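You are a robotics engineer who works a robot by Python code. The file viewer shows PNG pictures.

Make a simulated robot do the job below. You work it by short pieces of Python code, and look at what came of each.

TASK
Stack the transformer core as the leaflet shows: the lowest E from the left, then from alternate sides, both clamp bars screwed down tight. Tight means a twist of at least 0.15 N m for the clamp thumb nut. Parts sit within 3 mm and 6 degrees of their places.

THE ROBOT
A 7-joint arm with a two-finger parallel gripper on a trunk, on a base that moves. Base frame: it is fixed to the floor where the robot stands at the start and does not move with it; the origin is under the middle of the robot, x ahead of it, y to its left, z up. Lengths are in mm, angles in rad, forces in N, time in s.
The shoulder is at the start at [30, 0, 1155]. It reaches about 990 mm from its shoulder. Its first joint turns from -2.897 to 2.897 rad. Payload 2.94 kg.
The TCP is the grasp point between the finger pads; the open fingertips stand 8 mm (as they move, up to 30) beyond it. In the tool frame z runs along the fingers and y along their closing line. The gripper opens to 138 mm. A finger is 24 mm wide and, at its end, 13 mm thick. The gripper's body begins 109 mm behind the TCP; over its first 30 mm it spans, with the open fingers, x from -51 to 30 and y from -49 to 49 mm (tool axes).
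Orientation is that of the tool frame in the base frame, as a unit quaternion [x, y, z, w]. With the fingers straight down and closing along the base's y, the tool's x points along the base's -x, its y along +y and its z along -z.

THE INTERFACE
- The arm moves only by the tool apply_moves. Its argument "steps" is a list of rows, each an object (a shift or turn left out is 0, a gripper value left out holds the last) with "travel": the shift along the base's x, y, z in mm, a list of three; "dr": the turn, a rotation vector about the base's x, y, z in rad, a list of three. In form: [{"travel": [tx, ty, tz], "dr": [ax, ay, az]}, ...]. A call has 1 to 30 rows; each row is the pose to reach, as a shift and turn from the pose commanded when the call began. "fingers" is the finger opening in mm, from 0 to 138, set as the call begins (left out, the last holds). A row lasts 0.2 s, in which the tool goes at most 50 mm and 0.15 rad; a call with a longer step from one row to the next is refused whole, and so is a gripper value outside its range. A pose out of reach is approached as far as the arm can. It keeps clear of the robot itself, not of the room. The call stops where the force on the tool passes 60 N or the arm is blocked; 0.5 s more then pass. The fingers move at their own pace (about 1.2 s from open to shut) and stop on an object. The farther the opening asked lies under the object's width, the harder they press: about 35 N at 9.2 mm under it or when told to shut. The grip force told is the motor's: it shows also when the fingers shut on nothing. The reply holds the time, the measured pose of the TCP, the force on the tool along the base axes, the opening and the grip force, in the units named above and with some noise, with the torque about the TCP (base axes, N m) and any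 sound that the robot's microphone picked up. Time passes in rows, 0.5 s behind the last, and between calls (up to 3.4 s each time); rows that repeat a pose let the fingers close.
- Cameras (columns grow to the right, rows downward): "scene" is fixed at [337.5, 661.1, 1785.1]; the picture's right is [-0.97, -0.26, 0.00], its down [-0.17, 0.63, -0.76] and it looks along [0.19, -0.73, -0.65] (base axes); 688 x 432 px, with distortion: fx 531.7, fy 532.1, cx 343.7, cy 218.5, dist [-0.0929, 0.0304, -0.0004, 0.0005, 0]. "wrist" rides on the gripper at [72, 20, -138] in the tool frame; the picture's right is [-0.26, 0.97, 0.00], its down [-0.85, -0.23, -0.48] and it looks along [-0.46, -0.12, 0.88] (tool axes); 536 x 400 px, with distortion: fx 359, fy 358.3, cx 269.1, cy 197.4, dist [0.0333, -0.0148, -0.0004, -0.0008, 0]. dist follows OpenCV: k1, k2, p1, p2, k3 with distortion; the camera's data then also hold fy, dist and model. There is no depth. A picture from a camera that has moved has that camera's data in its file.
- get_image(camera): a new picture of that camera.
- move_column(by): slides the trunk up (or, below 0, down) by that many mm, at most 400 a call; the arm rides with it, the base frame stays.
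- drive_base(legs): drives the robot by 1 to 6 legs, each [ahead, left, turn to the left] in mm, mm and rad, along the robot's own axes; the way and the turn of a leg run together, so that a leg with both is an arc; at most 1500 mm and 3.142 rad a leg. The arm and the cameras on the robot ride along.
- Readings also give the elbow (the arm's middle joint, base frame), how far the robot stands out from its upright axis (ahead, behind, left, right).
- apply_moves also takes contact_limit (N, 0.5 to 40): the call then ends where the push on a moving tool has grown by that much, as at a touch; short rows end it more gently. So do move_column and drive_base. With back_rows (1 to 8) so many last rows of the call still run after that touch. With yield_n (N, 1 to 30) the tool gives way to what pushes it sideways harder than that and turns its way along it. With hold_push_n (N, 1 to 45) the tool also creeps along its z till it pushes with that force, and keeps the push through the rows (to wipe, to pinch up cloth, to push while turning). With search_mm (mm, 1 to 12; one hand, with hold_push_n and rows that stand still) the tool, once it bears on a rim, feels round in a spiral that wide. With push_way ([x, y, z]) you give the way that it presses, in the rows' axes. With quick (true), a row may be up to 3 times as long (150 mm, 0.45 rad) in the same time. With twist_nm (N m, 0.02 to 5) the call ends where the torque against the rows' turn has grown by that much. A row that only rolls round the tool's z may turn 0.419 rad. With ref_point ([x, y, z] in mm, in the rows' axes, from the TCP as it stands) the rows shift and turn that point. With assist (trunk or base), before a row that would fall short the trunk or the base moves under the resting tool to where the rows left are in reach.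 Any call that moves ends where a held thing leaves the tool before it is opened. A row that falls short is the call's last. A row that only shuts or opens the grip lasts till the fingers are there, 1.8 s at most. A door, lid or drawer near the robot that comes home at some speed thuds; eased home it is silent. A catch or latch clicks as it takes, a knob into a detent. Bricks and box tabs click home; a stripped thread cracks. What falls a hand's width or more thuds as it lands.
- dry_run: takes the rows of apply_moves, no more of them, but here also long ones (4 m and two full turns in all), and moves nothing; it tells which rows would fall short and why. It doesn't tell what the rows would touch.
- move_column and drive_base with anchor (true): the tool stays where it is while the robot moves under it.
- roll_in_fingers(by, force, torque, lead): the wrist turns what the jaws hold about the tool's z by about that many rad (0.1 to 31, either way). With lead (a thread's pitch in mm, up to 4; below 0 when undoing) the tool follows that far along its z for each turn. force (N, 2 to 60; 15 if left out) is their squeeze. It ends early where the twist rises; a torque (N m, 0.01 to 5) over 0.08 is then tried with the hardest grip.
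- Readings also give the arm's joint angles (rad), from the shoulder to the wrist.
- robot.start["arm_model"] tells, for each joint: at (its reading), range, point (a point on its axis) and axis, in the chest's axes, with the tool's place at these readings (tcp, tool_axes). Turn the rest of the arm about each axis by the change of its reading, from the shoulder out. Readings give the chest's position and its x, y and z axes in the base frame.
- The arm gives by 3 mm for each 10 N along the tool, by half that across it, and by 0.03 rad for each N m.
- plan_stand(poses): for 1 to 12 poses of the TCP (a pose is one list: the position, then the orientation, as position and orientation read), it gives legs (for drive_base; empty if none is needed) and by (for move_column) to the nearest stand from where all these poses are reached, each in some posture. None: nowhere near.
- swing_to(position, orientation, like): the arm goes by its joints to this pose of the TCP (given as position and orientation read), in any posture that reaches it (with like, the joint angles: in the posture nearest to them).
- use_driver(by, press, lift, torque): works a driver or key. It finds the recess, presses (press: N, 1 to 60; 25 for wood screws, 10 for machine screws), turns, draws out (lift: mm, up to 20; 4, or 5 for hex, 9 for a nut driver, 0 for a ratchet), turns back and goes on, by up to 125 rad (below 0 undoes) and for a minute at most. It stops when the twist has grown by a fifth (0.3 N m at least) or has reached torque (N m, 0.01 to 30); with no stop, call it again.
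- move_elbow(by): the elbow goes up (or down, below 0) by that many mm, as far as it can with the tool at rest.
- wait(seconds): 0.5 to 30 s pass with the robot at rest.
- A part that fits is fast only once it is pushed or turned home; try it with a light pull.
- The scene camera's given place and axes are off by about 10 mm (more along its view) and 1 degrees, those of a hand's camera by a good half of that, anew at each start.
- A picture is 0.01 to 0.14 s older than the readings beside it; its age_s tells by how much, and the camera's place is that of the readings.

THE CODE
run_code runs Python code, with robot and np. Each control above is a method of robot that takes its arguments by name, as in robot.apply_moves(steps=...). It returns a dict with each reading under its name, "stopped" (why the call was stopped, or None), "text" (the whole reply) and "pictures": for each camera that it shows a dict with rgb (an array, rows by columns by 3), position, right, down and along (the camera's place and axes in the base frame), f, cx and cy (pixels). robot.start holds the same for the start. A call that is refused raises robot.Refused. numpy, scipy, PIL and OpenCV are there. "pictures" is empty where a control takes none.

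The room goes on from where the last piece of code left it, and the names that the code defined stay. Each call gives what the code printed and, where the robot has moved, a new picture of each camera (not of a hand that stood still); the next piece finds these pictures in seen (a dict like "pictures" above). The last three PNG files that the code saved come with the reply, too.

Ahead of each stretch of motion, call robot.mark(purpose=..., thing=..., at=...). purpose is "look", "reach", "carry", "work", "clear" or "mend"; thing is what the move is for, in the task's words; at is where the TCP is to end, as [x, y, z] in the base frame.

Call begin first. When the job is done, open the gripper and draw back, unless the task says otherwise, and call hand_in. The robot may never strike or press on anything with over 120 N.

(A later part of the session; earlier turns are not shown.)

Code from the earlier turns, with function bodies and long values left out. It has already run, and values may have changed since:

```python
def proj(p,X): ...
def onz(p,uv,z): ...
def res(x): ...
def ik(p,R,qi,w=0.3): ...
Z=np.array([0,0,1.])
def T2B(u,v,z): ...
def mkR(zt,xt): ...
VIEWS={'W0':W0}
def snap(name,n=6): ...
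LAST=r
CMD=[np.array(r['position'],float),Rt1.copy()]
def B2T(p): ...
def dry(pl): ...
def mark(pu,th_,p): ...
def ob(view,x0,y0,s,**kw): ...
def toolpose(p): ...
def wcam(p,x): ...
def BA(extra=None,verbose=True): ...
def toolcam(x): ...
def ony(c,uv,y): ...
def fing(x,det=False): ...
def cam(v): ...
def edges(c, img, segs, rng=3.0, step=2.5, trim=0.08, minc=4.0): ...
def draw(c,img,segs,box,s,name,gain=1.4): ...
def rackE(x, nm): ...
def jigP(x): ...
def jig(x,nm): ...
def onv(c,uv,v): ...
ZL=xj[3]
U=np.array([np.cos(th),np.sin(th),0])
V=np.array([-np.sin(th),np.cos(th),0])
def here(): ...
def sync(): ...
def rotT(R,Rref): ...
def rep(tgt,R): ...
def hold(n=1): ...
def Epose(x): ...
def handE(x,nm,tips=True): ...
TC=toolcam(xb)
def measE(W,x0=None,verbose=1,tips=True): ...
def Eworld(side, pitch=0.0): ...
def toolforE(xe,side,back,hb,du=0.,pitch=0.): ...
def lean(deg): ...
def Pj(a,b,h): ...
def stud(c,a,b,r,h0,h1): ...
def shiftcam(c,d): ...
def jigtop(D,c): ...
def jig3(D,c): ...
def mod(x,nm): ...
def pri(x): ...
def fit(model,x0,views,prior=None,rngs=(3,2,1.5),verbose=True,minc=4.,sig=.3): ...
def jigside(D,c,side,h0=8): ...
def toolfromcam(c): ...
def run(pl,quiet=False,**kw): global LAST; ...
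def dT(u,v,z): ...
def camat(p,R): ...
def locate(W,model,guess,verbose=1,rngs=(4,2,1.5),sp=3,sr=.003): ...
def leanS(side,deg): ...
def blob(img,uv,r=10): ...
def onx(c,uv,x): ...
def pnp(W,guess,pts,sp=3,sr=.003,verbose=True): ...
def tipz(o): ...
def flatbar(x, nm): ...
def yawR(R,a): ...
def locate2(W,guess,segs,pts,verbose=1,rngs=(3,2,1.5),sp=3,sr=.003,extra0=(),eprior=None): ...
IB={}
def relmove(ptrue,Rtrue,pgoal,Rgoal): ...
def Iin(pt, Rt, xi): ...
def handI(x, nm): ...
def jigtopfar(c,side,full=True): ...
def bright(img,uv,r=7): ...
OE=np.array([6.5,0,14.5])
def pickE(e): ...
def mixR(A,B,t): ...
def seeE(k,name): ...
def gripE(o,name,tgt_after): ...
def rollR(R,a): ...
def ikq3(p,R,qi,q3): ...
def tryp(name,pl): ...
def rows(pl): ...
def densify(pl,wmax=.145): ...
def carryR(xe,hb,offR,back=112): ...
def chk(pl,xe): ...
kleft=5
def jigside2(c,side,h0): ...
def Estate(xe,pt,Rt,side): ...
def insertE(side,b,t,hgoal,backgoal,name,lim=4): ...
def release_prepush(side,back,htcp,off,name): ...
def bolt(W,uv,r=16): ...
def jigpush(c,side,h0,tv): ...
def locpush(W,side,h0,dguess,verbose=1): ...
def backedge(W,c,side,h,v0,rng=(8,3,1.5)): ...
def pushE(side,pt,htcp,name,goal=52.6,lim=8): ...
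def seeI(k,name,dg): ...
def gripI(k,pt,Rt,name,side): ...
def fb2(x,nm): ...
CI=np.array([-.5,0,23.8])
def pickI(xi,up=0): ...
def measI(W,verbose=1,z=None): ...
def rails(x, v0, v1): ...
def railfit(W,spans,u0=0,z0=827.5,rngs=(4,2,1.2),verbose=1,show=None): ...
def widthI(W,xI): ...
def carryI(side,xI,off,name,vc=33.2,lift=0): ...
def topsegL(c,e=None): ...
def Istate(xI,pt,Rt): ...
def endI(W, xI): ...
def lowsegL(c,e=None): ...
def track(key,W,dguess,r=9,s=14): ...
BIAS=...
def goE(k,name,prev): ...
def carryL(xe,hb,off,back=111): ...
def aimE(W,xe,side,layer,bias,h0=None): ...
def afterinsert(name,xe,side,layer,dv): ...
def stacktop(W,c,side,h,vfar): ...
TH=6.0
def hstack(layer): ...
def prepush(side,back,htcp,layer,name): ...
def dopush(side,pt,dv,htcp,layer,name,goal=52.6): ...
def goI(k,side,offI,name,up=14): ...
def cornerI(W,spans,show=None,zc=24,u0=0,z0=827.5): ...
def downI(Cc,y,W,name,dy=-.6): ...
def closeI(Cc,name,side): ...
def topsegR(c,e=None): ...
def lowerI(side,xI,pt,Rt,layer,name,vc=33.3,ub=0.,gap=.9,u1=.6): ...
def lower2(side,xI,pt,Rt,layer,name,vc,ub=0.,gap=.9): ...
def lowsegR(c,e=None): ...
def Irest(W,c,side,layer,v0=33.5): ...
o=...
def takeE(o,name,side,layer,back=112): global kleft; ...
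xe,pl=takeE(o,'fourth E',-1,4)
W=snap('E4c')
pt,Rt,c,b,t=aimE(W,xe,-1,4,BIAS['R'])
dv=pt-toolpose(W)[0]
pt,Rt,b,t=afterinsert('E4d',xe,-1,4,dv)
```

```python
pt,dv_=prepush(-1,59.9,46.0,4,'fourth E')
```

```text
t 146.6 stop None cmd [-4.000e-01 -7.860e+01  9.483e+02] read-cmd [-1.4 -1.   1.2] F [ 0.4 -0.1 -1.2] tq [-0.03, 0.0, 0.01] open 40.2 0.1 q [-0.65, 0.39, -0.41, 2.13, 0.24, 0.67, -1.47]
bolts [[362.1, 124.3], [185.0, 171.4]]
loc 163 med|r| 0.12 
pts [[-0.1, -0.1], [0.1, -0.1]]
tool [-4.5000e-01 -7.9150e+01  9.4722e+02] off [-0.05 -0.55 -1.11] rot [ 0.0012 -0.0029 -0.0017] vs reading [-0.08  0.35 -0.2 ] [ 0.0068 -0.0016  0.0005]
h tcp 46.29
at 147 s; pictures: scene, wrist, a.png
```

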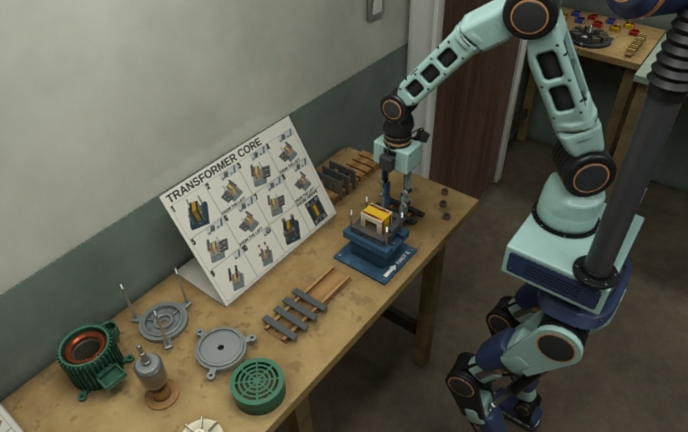

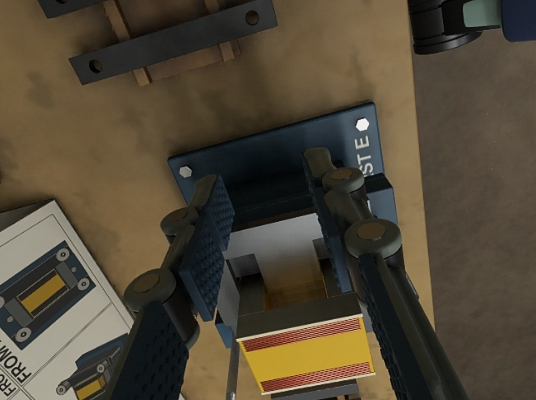

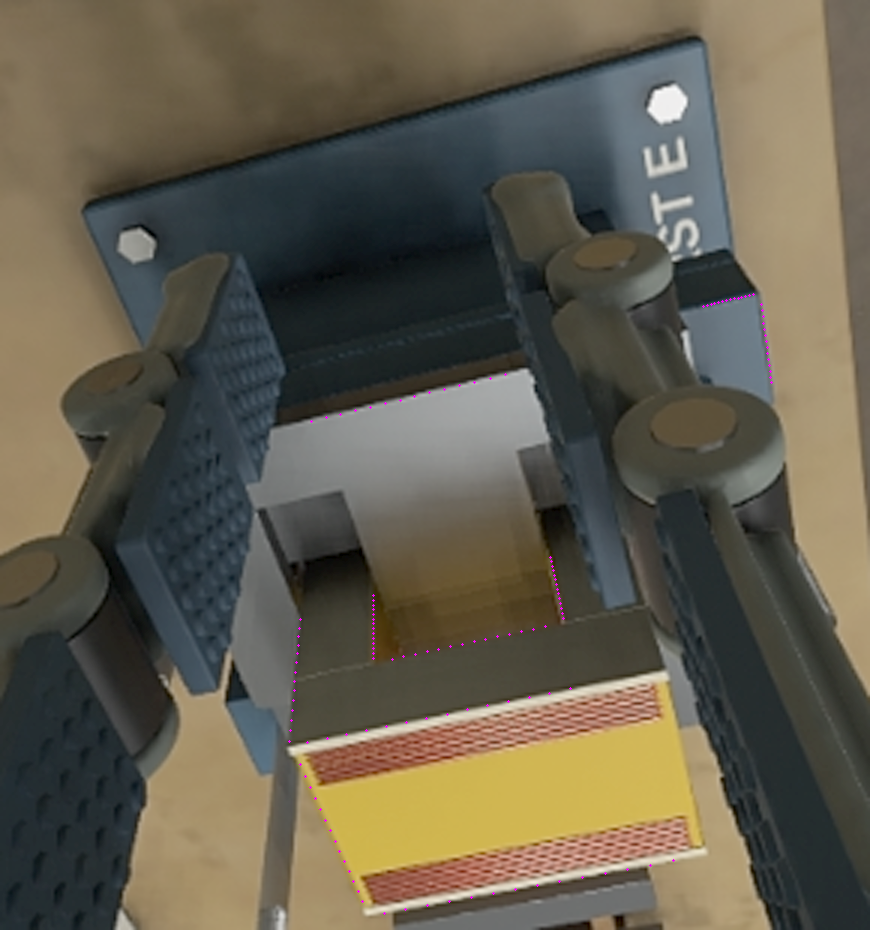

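```python
pt=dopush(-1,pt,dv_,46.0,4,'fourth E',goal=53.0)
```

```text
t 148.1 stop None cmd [ 1.00e-01 -5.25e+01  9.48e+02] read-cmd [ 0.5 -1.7 -0.6] F [ 0.4 -1.   0.9] tq [-0.04, 0.03, 0.0] open 40.2 0.0 q [-0.69, 0.41, -0.39, 2.09, 0.23, 0.68, -1.41]
bolts [[358.8, 91.1], [173.3, 142.8]]
loc 169 med|r| 0.09 
pts [[-0.1, -0.2], [0.1, -0.3]]
tool [ 6.3000e-01 -5.4100e+01  9.4589e+02] off [ 0.58 -1.65 -2.15] rot [-0.005  -0.0021 -0.002 ] vs reading [ 0.74 -0.47 -0.13] [ 0.0017 -0.0019 -0.0008]
h tcp 44.96 back [4.0997e+01 2.0000e-03]
at 148 s; pictures: scene, wrist, b.png
```

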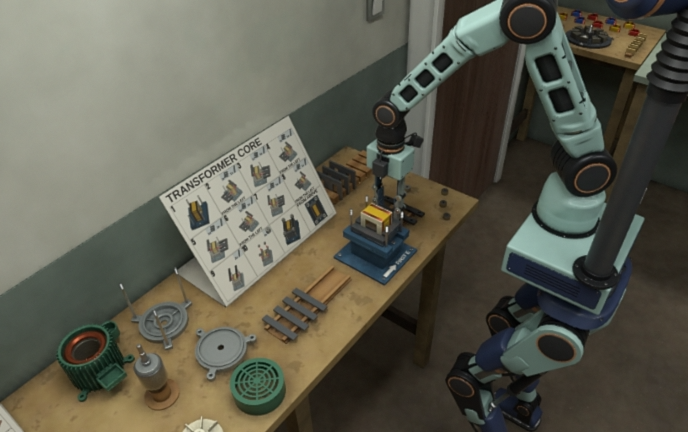

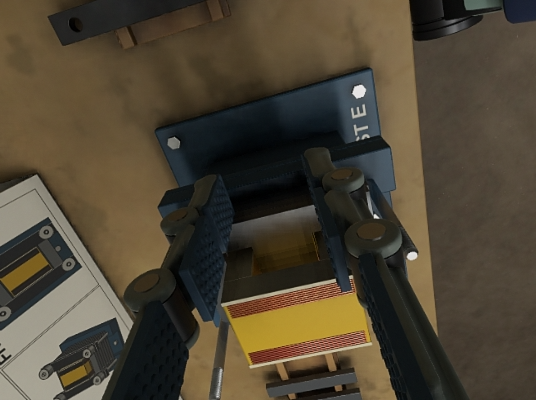

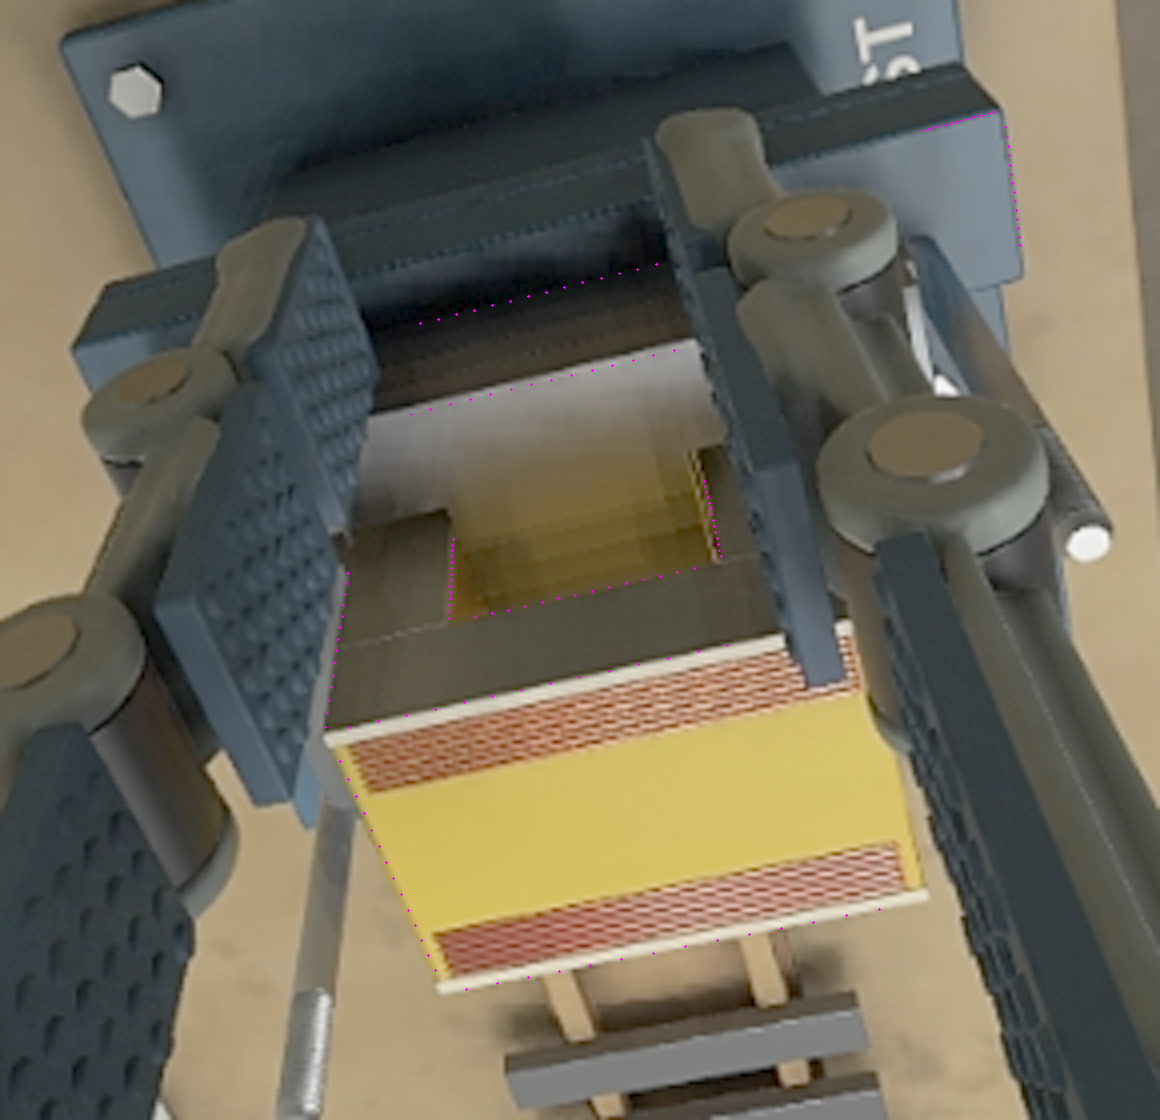

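```python
pl,tgt=goI(3,-1,BIAS['I']+dT(1.0,.5,-.6),'I4');dry(pl)
mark('reach','fourth I',tgt);run(pl,fingers=23)
pt,Rt=seeI(3,'I4',BIAS['I']);W=VIEWS['I4']
Cc,y,zt=cornerI(W,[(130,208),(236,246)],show='b.png',zc=37)
```

```text
every row is in reach
t 152.0 stop None cmd [ 79.1 223.2 871.9] read-cmd [-1.9 -1.2  1.6] F [-1.   0.4 -0.3] tq [-0.01, 0.01, 0.02] open 22.9 0.0 q [-0.98, 1.1, -0.54, 1.12, 0.58, 1.13, 0.42]
I4 141 med|r| 0.1 
I [3.17110e+01 2.24625e+02 3.00000e-03 1.56770e+01] tool [ 78.   222.37 872.62] rot [0.0003 0.     0.0015]
  next 4 [3.12590e+01 2.59006e+02 2.00000e-03 1.57740e+01] was [ 30.72 258.9  832.9    0.  ]
  next 5 [2.97040e+01 2.92569e+02 3.00000e-03 1.58280e+01] was [ 31.26 293.41 832.9    0.  ]
r 266 med|r| 0.11 
rail [1.86000e+00 3.00000e-03 8.28276e+02] I [-1.13200e+01  2.22595e+02 -3.00000e-03  1.81860e+01] corner in tool [85.92  1.38 45.96] yaw tool 0.002
at 152 s; pictures: scene, wrist, a.png, b.png
```

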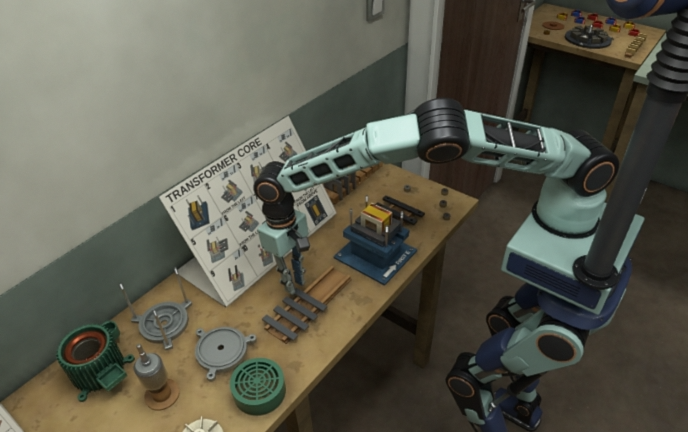

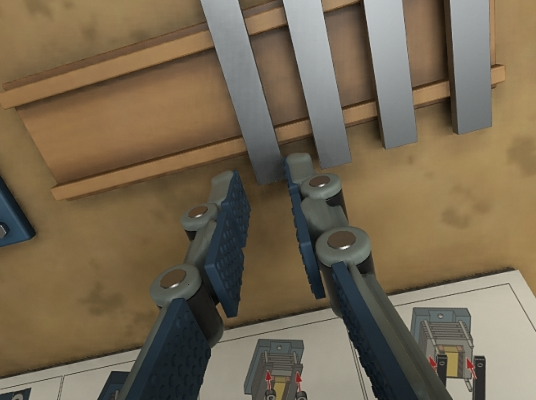

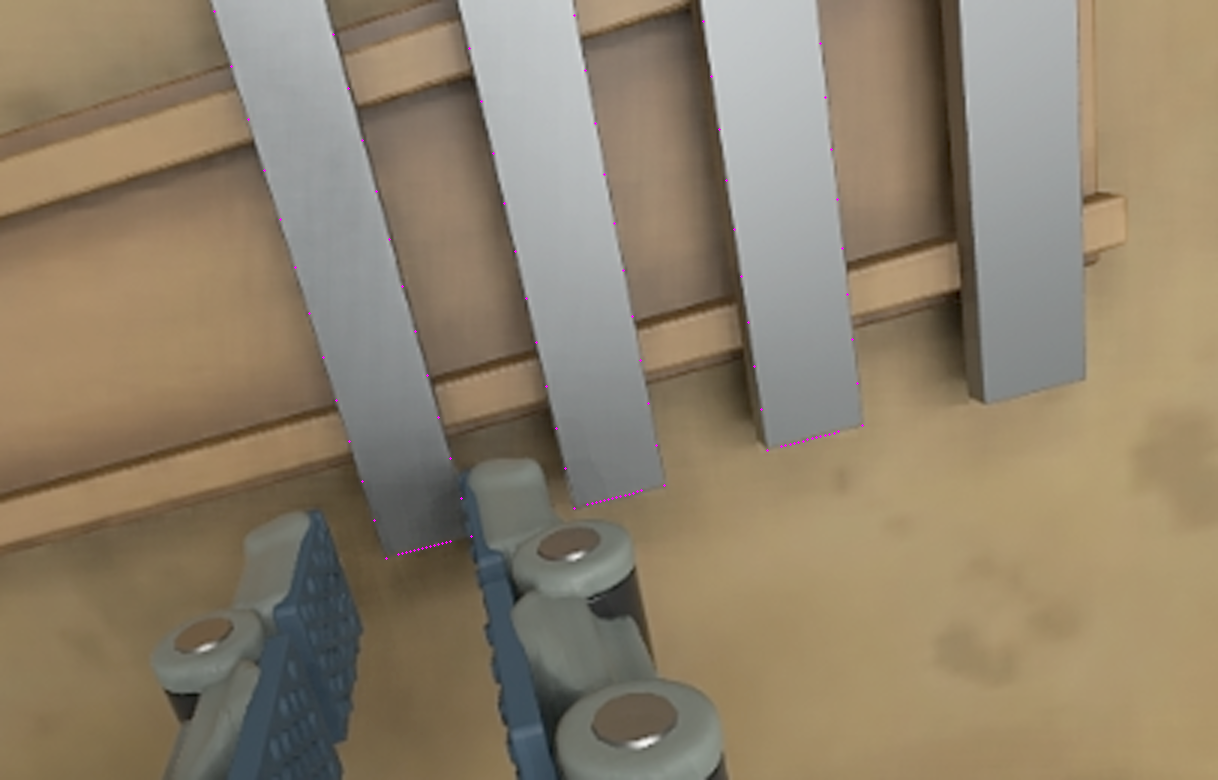

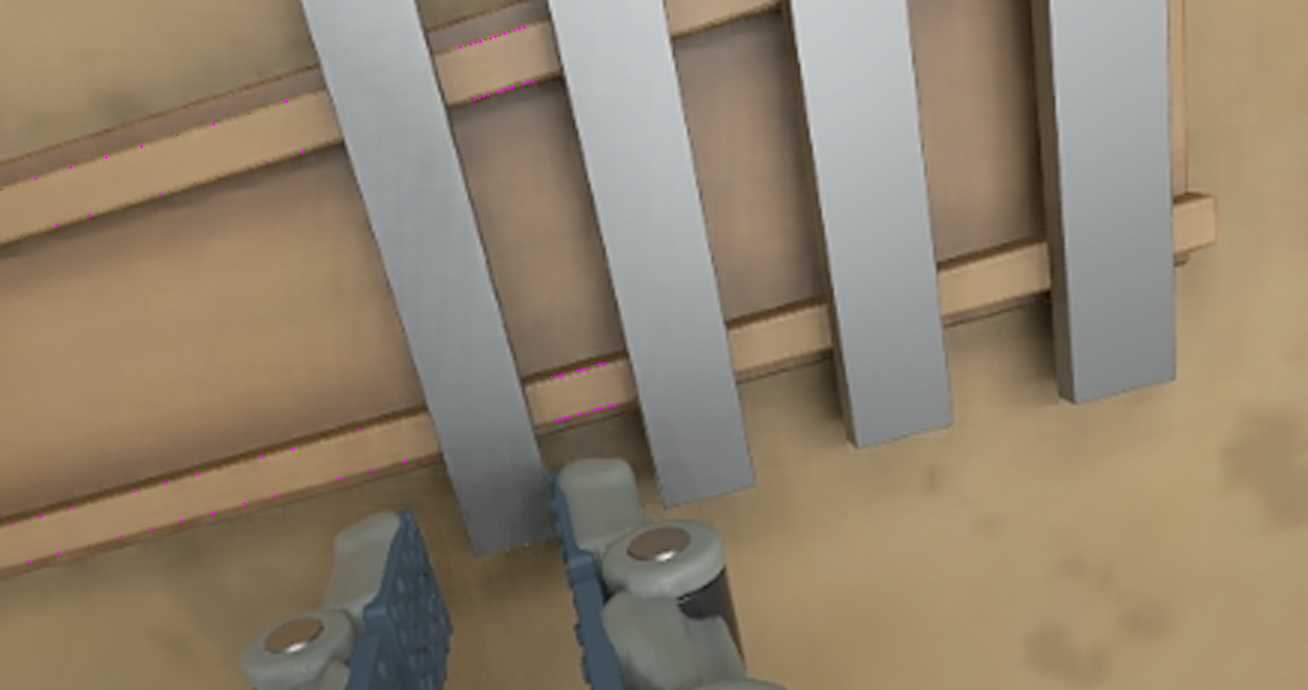

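```python
def cornerI(W,spans,g,show=None,u0=0,z0=827.5):
    x,p,R,c=railfit(W,spans,show=show,u0=u0,z0=z0);zt=x[2]+TH;yw=np.arctan2((-R[:,0])@V,(-R[:,0])@U)
    mdl=lambda y,nm:[s[:2]+t for s,t in zip(flatbar(np.r_[y[0]-48*np.cos(y[2]),y[1]-48*np.sin(y[2]),zt,y[2],96,y[3]],0),[(.08,.92),(.08,.75),None,(.15,.7)]) if t]
    e=B2T(onz(c,proj(TC,np.array(g,float))[0],zt)).ravel()
    y=fit(mdl,[e[0],e[1],0,15.6],[('I',c,W['f32'])],rngs=(4,2,1.5),minc=3,verbose=0)
    Cc=R.T@(T2B(y[0],y[1],zt)-p);print('rail',x.round(3),'I',y.round(3),'corner in tool',Cc.round(2),'yaw tool',round(yw,4));return Cc,y,zt
g=Rt.T@(T2B(IB[3][0]+48,IB[3][1],832.9)-pt);print(g)
Cc,y,zt=cornerI(W,[(130,208),(236,246)],g)
```

```text
[-4.88717994  2.23716311 39.45564471]
r 266 med|r| 0.11 
rail [1.86000e+00 3.00000e-03 8.28276e+02] I [7.93800e+01 2.23835e+02 3.00000e-03 1.56040e+01] corner in tool [-4.5   2.45 38.71] yaw tool 0.002
at 152 s; pictures: none, as the robot has not moved
```

```python
def downI(Cc,y,W,name,dy=-.5):
    p,R=toolpose(W);d=R@(Cc-np.array([CI[0],-.3-dy,CI[2]]));yw=y[2]-np.arctan2((-R[:,0])@V,(-R[:,0])@U)
    p0=CMD[0].copy();Rg=yawR(CMD[1],yw);dh=d-Z*d[2]
    fs=(.2,.5,.8,1) if np.linalg.norm(dh)>2.5 else (.36,.72,1)
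    pl=[(p0+dh+Z*d[2]*f,Rg) for f in fs];mark('reach',name,pl[-1][0]);print('d',np.round([d@U,d@V,d[2]],2),round(yw,4))
    return run(pl,contact_limit=5)
r=downI(Cc,y,W,'fourth I')
W=snap('I4d');Cc,y,zt=cornerI(W,[(130,208),(236,246)],CI,show='b.png')
```

```text
d [  2.79   2.26 -15.18] 0.0009
t 153.2 stop None cmd [ 81.9 225.5 856.7] read-cmd [-1.4 -1.2  1. ] F [-0.9  0.5  0.3] tq [-0.02, 0.0, 0.01] open 22.9 0.0 q [-0.97, 1.14, -0.52, 1.09, 0.59, 1.12, 0.42]
r 285 med|r| 0.14 
rail [1.25200e+00 2.00000e-03 8.28445e+02] I [7.88150e+01 2.24087e+02 1.00000e-03 1.56130e+01] corner in tool [ 0.55 -0.26 23.02] yaw tool 0.0019
at 153 s; pictures: scene, wrist, b.png
```

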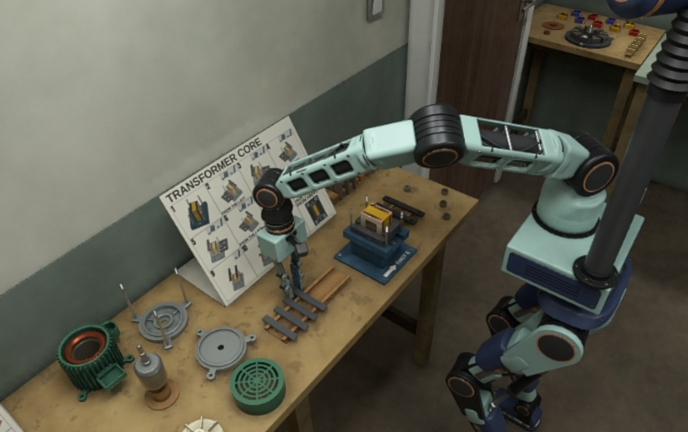

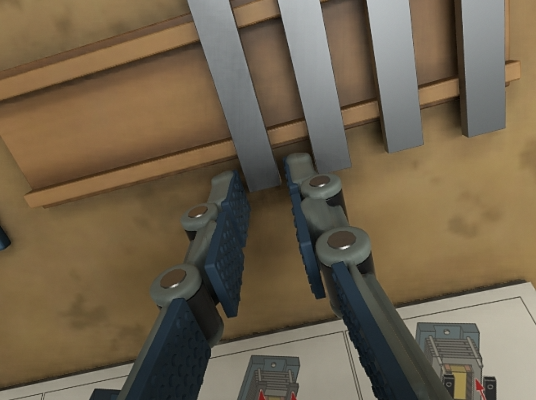

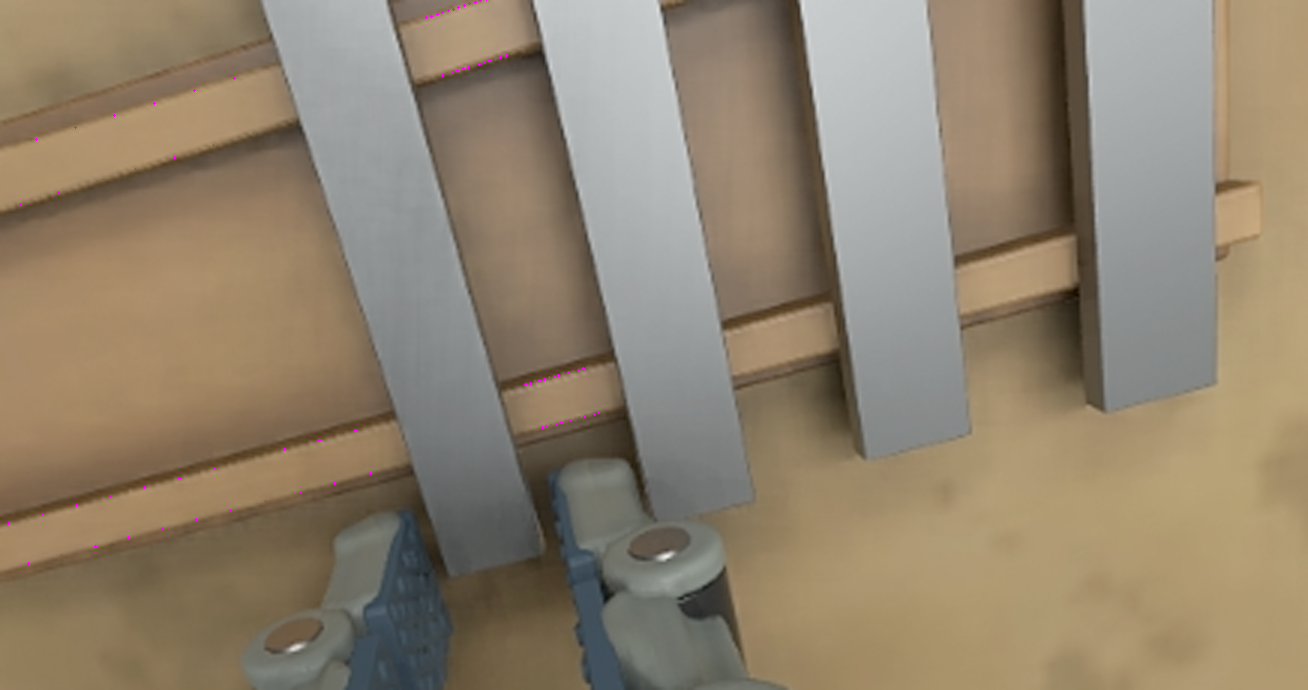

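```python
xI=closeI(Cc,'fourth I',1)
assert 14<LAST['opening']<17.5
r=carryI(1,xI,BIAS['hL'],'fourth I',vc=33.3,lift=14)
W=snap('I4h');xI2=measI(W,z=xI[2]);print(xI2.round(4))
pts=track('hoverL',W,BIAS['hL'])
pt,Rt,c,e=locate2(W,toolpose(W)[0]+BIAS['hL'],topsegL,pts,2)
x=endI(W,xI2);xI3=xI2.copy();xI3[[0,1,3]]=x
Istate(xI2,pt,Rt);Istate(xI3,pt,Rt)
draw(c,W['rgb'],topsegL(c),(60,0,330,230),4,'a.png')
```

```text
open 16.0 32.8
I 137 med|r| 0.09 
[ 9.43800e-01 -3.83600e-01  2.30251e+01  4.30000e-03 -8.09000e-02]
t 156.7 stop None cmd [  49.3   30.6 1007.9] read-cmd [-1.6 -0.5  0.4] F [ 0.1 -0.1 -0.5] tq [-0.03, -0.01, 0.01] open 16.0 33.4 q [-1.02, 0.55, -0.72, 1.77, 0.43, 0.99, 0.14]
I 136 med|r| 0.09 
[ 9.44000e-01 -5.07500e-01  2.30252e+01  5.40000e-03 -8.02000e-02]
loc 104 med|r| 0.06 {0: -0.02, 1: 0.02, 2: -0.7, 3: 0.09, 4: -0.54}
pts [[0.1, -0.0], [-0.1, 0.1], [-0.1, -0.1], [0.2, 0.1], [-0.2, 0.3]]
tool [  47.04   30.97 1008.62] off [-2.3   0.37  0.72] rot [-0.0022 -0.0012 -0.0008] vs reading [-1.39  1.37  0.55] [-0.0056 -0.0014 -0.0019]
end refit [ 0.9447 -0.5363  0.0063]
I bottom: far end [46.56 30.42 78.68] near end [-49.13  31.06  71.06] centre u -1.53
I bottom: far end [46.56 30.39 78.68] near end [-49.13  31.12  71.06] centre u -1.53
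at 157 s; pictures: scene, wrist, a.png
```

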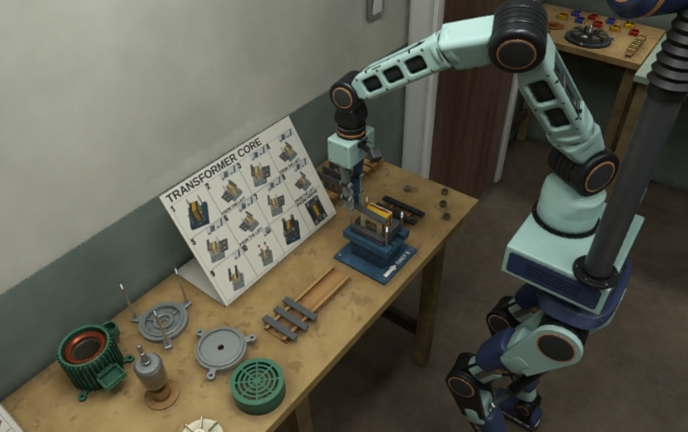

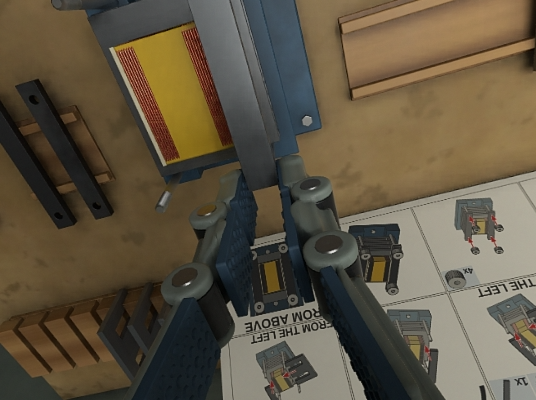

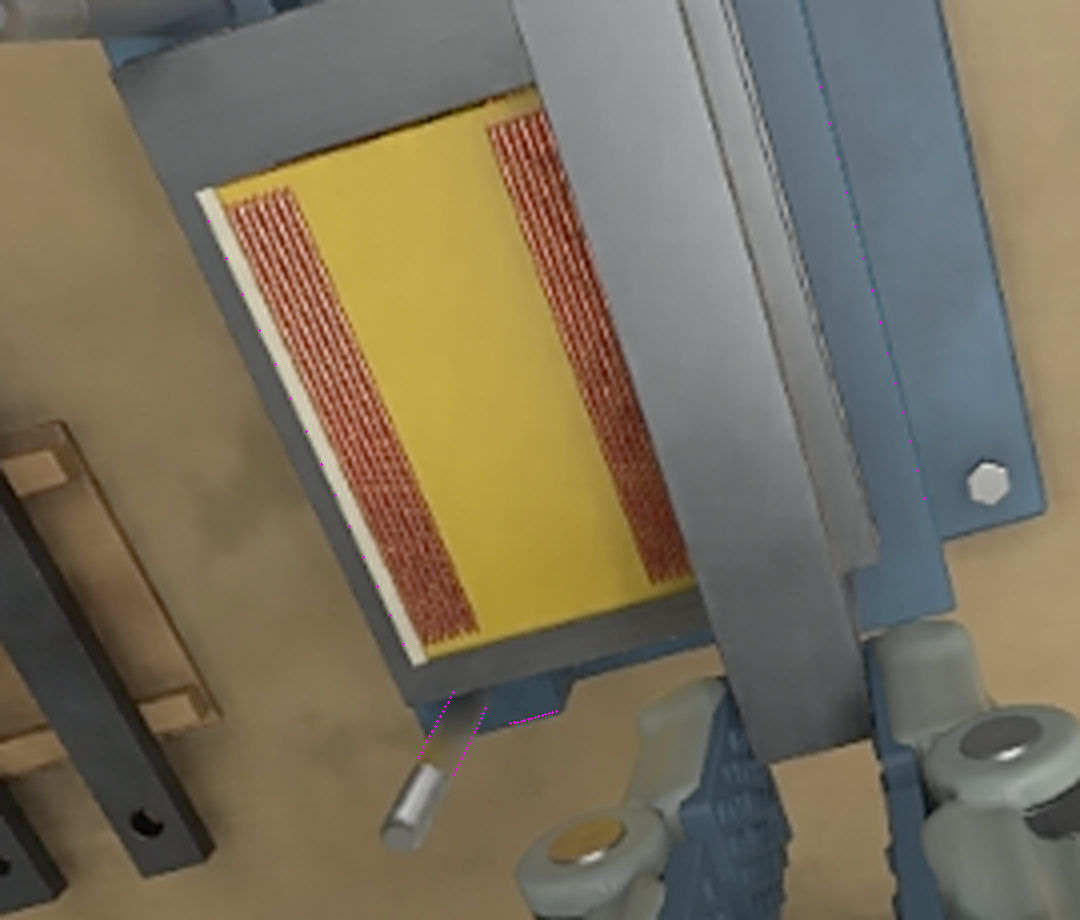

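```python
def lowerI(side,xI,pt,Rt,layer,name,vc=33.3,ub=0.,gap=.9,u1=.5):
    a,b,uc=Istate(xI,pt,Rt);yw=-np.arctan2(a[1]-b[1],a[0]-b[0]);du=-uc+ub;dv=side*vc-a[1];dz=ZL+layer*TH+31.3+gap-pt[2]
    p0=CMD[0].copy();R0=yawR(CMD[1],yw*.85);print('corr',round(du,2),round(dv,2),round(yw,4),round(dz,1))
    n=max(1,int(np.ceil((-dz-3-17)/4.8)));zs=[-1.5,-4,-7,-10,-13.5]+list(np.linspace(-17,dz+3,n+1))+[dz+1,dz]
    pl=[(p0+dT(du+(u1 if z>-(b[2]-65.45+2) else 0),dv,z),R0) for i,z in enumerate(zs)];mark('carry',name,pl[-1][0]);return run(pl,contact_limit=3)
dvh=pt-toolpose(W)[0]
r=lowerI(1,xI3,pt,Rt,4,'fourth I',vc=33.0,ub=0)
W=snap('I4low');pts=track('lowL',W,dvh)
pt,Rt,c,e=locate2(W,toolpose(W)[0]+dvh,lowsegL,pts,2);dvl=pt-toolpose(W)[0]
a,b,uc=Istate(xI3,pt,Rt);print('tip h',pt[2]-31.2-ZL)
draw(c,W['rgb'],lowsegL(c),(60,0,360,260),4,'a.png')
```

```text
I bottom: far end [46.56 30.39 78.68] near end [-49.13  31.12  71.06] centre u -1.53
corr 1.53 2.61 0.0076 -51.5
t 159.9 stop None cmd [ 50.9  33.2 956.4] read-cmd [-0.8 -0.4  1.2] F [-0.2  0.7  1.3] tq [-0.04, -0.04, -0.04] open 16.0 33.5 q [-0.98, 0.63, -0.66, 1.8, 0.48, 0.88, 0.11]
loc 201 med|r| 0.08 {0: 0.06, 1: -0.07, 2: 0.0, 3: 0.17, 4: -0.68, 5: 0.35, 6: -0.17}
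pts [[-0.1, -0.3], [-0.3, -0.2], [-0.2, -0.1], [0.4, 0.1], [0.1, 0.0], [-0.2, 0.3], [-0.2, -0.0]]
tool [ 49.09  34.41 956.82] off [-1.78  1.2   0.41] rot [-0.0026  0.002  -0.0079] vs reading [ 0.12  2.28 -0.56] [-0.0052  0.0017 -0.003 ]
I bottom: far end [48.52 33.82 26.89] near end [-47.2   34.61  19.57] centre u 0.43
tip h 24.690070714838043
at 160 s; pictures: scene, wrist, a.png
```

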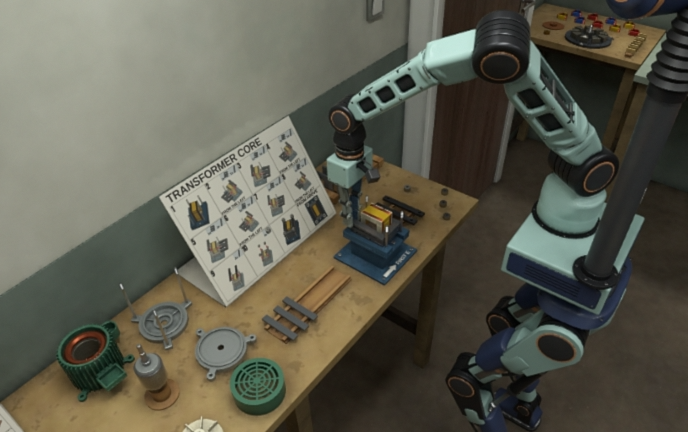

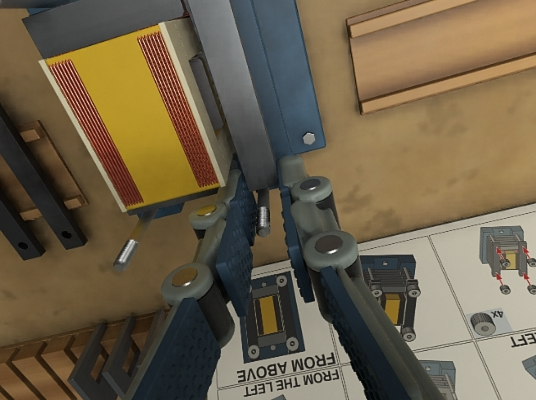

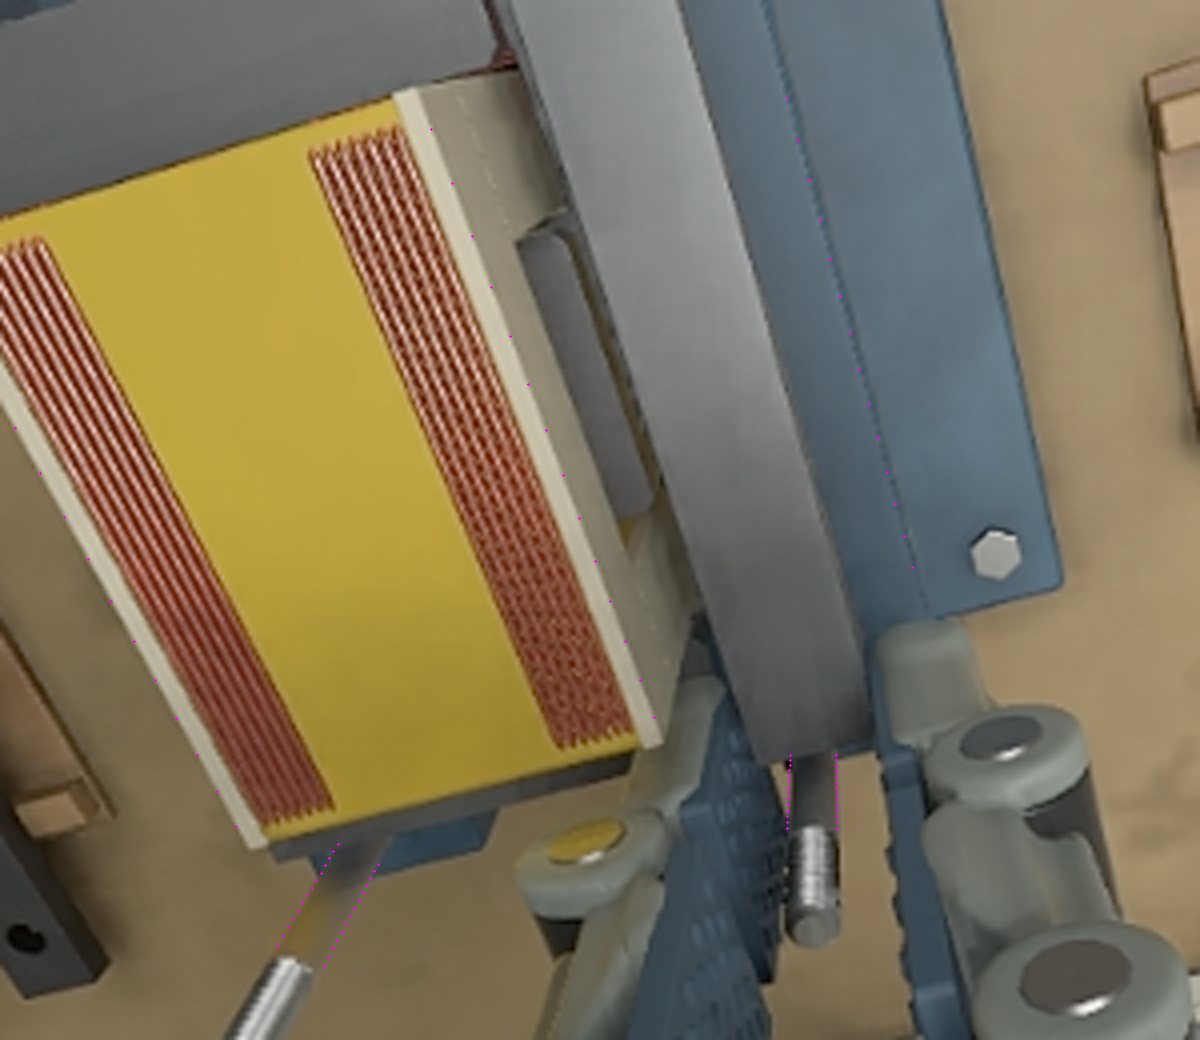

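```python
mark('clear','fourth I',CMD[0]+.7*Z)
run([(CMD[0]+.7*Z,CMD[1])],fingers=23)
W=snap('I4r');pts=track('lowL',W,dvl);pt,Rt,c,e=locate2(W,toolpose(W)[0]+dvl,lowsegL,pts,1)
y,sg=Irest(W,c,1,4,34.2);draw(c,W['rgb'],sg,(150,0,400,230),4,'b.png',gain=1.6)
if abs(y[0])<1.2 and abs(y[1]-34)<1.8:
    goE(4,'fifth E','fourth I');o=seeE(4,'E5a')
```

```text
t 160.7 stop None cmd [ 50.9  33.2 957.1] read-cmd [-0.8 -0.2  0.7] F [0.2 0.5 2.1] tq [0.01, -0.01, -0.05] open 23.0 0.1 q [-0.98, 0.63, -0.66, 1.8, 0.48, 0.89, 0.1]
loc 204 med|r| 0.08 
pts [[-0.0, -0.2], [0.0, -0.4], [-0.2, -0.0], [0.3, -0.2], [0.2, 0.3], [-0.3, 0.0], [-0.2, 0.1]]
tool [ 49.06  34.34 956.98] off [-1.81  1.12 -0.13] rot [-0.0021  0.0027 -0.0004] vs reading [-1.72  2.28  0.47] [-0.0054  0.0016 -0.0022]
I 64 med|r| 0.12 {0: 0.03, 1: 0.02}
I rests at [6.6600e-01 3.4522e+01 1.1000e-02]
t 165.4 stop None cmd [ 249.9 -197.1  891.6] read-cmd [-2.   0.3  0.3] F [-0.5 -0.7  0.5] tq [0.0, 0.02, 0.04] open 112.0 0.0 q [0.06, 1.27, -0.55, 0.95, 1.25, 1.56, 0.83]
E5a 159 med|r| 0.05 
E in tool [ 6.65  0.32 13.28] yaw -0.0004 E by reading [ 249.13 -183.15  886.47] tool rot [ 0.0005  0.0029 -0.001 ]
at 165 s; pictures: scene, wrist, b.png, a.png
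```

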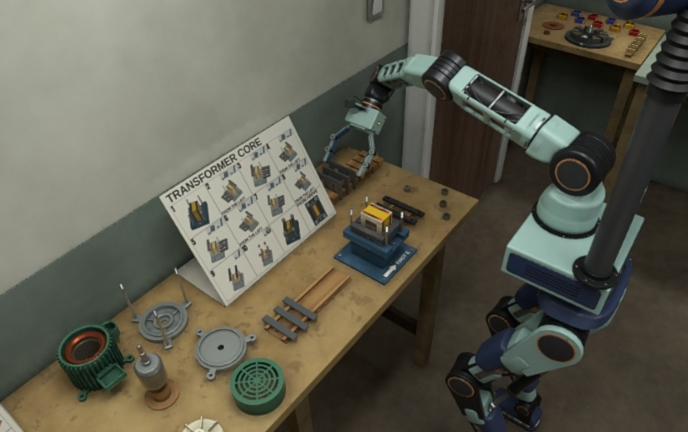

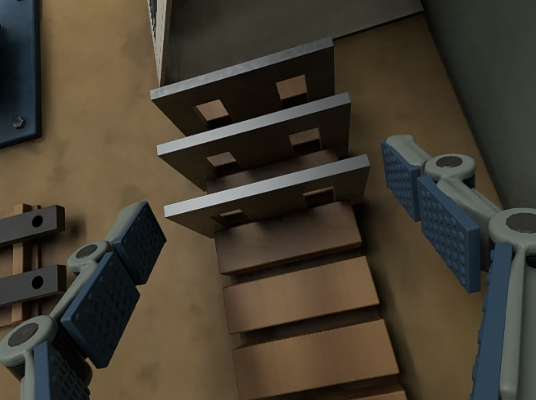

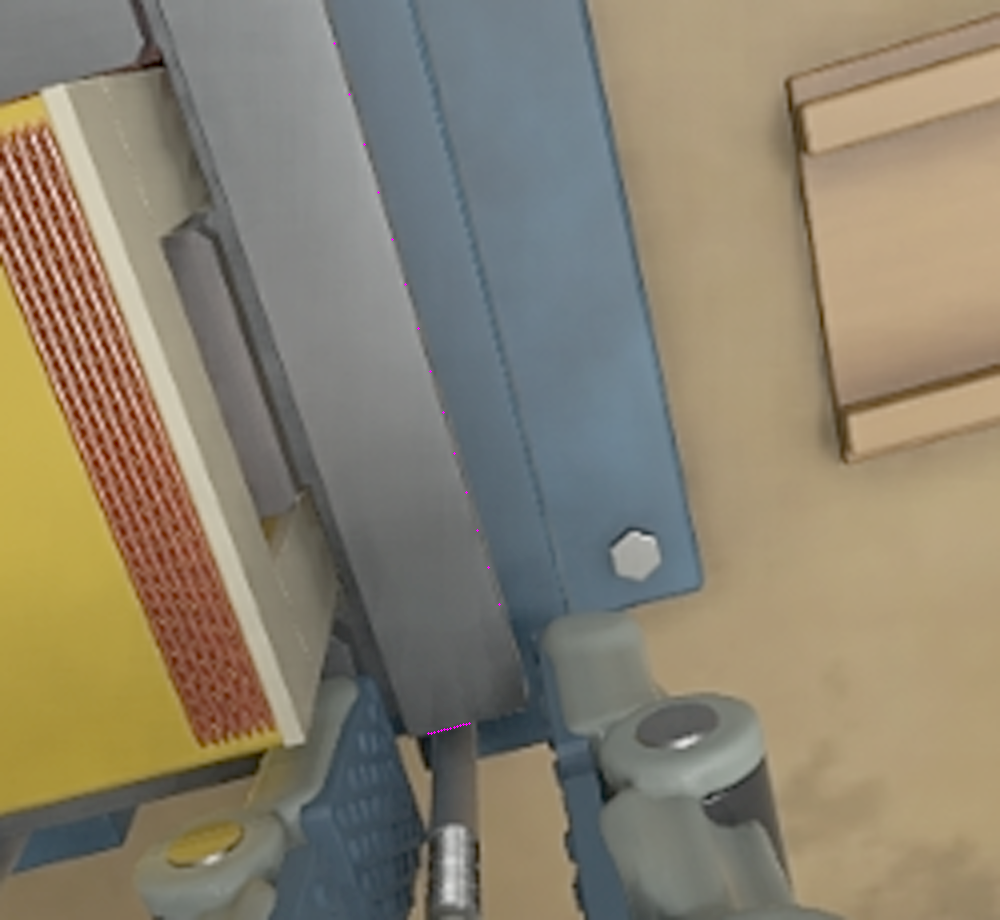

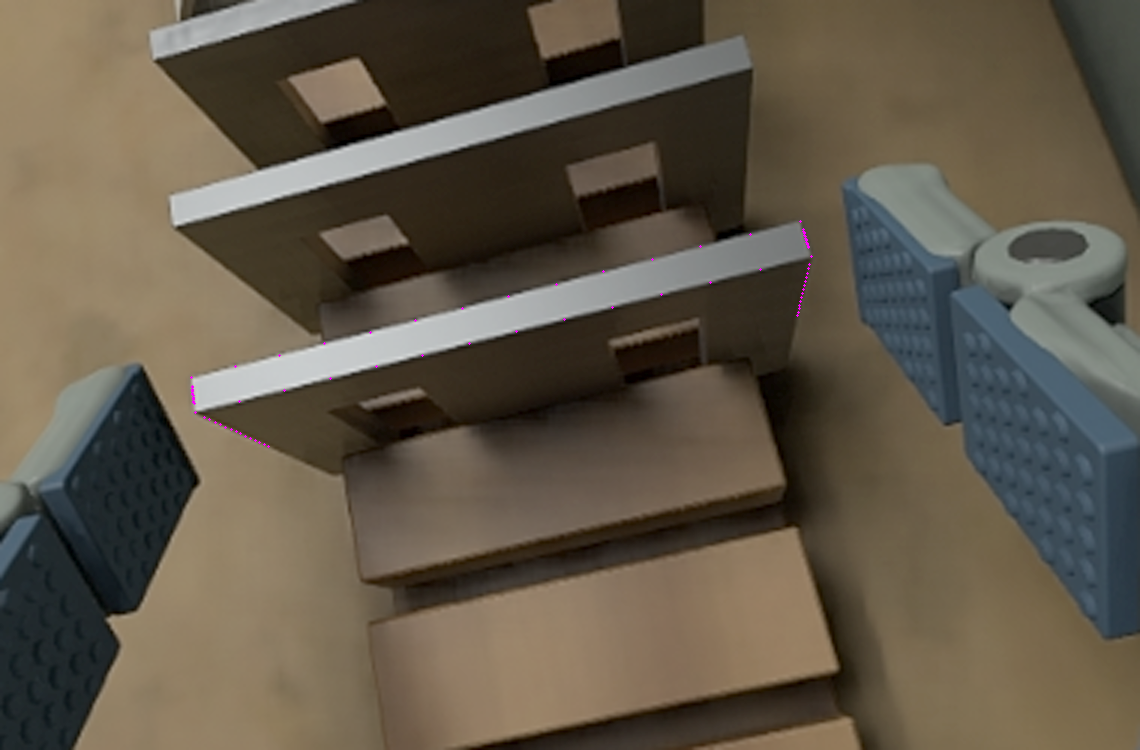

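```python
xe,pl=takeE(o,'fifth E',1,5)
for p,R in pl[-9:]: print(B2T(p).round(1))
print(len(pl))
```

```text
t 166.1 stop None cmd [ 249.9 -197.1  891.6] read-cmd [-1.9  0.4  0.6] F [ 0.8 -0.3  0.4] tq [0.01, -0.02, 0.01] open 96.0 33.6 q [0.06, 1.27, -0.55, 0.95, 1.25, 1.56, 0.83]
['mean force: [0.33, -0.08, 0.42]']
t 167.2 stop None cmd [ 249.9 -197.1  923.6] read-cmd [-0.7  0.4  1.2] F [-0.3 -0.  -2.7] tq [-0.04, 0.0, 0.0] open 96.0 33.8 q [0.06, 1.21, -0.55, 0.97, 1.23, 1.58, 0.86]
E 237 med|r| 0.1 
[ 6.42550e+00 -3.68100e-01  1.35444e+01  3.40000e-03 -1.40000e-03
  7.50000e-03]
clear of jig 10.0 of rack 41.3
every row is in reach
[  18.4   19.8 1044.3]
[   8.6   65.1 1033.3]
[   2.4  106.4 1014.7]
[  0.  125.9 991.5]
[-3.000e-01  1.262e+02  9.640e+02]
[-8.000e-01  1.260e+02  9.475e+02]
[-8.000e-01  1.205e+02  9.475e+02]
[-8.000e-01  1.165e+02  9.475e+02]
[-8.000e-01  1.140e+02  9.475e+02]
19
at 167 s; pictures: scene, wrist
```

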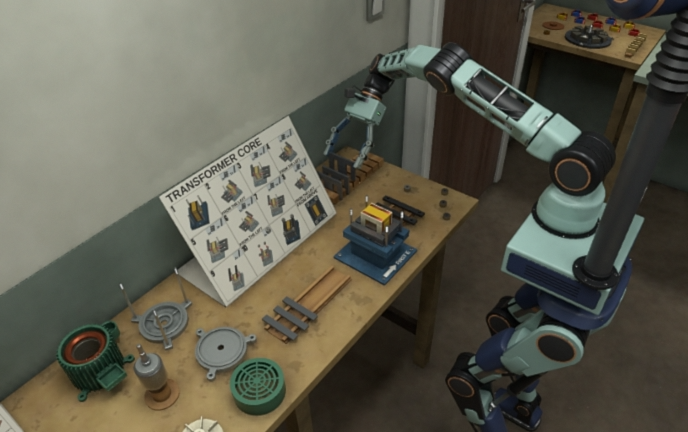

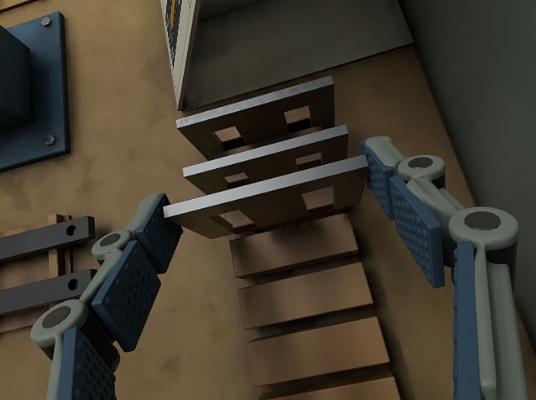

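```python
def soften(pl,side):
    # round the corner between the descent and the slow advance
    e=pl[-4];pl=pl[:-4]+[(e[0]+dT(0,-side*.5,4),e[1]),(e[0]+dT(0,-side*3.5,0),e[1]),(e[0]+dT(0,-side*8.5,0),e[1]),pl[-1]];return pl
pl=soften(pl,1)
mark('carry','fifth E',pl[-1][0]);run(pl);W=snap('E5c')
pt,Rt,c,b,t=aimE(W,xe,1,5,BIAS['L'])
print('stack top',stacktop(W,c,1,24.5,41))
```

```text
t 171.3 stop None cmd [-8.000e-01  1.140e+02  9.475e+02] read-cmd [ 0.   0.3 -0.2] F [-0.2  0.4 -2.6] tq [0.06, -0.02, -0.01] open 96.0 33.5 q [-1.38, 1.26, -1.01, 1.15, 0.35, 1.61, 2.12]
bolts [[350.1, 35.3]]
loc 143 med|r| 0.16 {0: -0.34, 1: 0.06, 2: 0.14, 3: -0.22, 4: -0.22, 5: 0.01, 6: 0.24, 7: 0.28, 8: 0.3, 9: -0.06, 10: -0.08, 11: 0.88}
tool [-6.4000e-01  1.1817e+02  9.4566e+02] off [ 0.17  4.19 -1.88] rot [ 0.0058  0.003  -0.0065] vs reading [ 0.54  4.37 -3.  ] [ 0.0014  0.001  -0.0021]
bolt res [[0.0, -0.6]]
E back [ -1.11 113.29  27.7 ] tip [-1.53 49.3  27.32] tip corners h 27.18 27.47 rot [ 0.0058  0.003  -0.0065]
E back [ -0.95 113.11  27.54] tip [-1.73 49.12 27.46] tip corners h 27.2 27.71 rot [ 0.0014  0.0053 -0.0122]
stack top 24.38
at 171 s; pictures: scene, wrist, a.png
```

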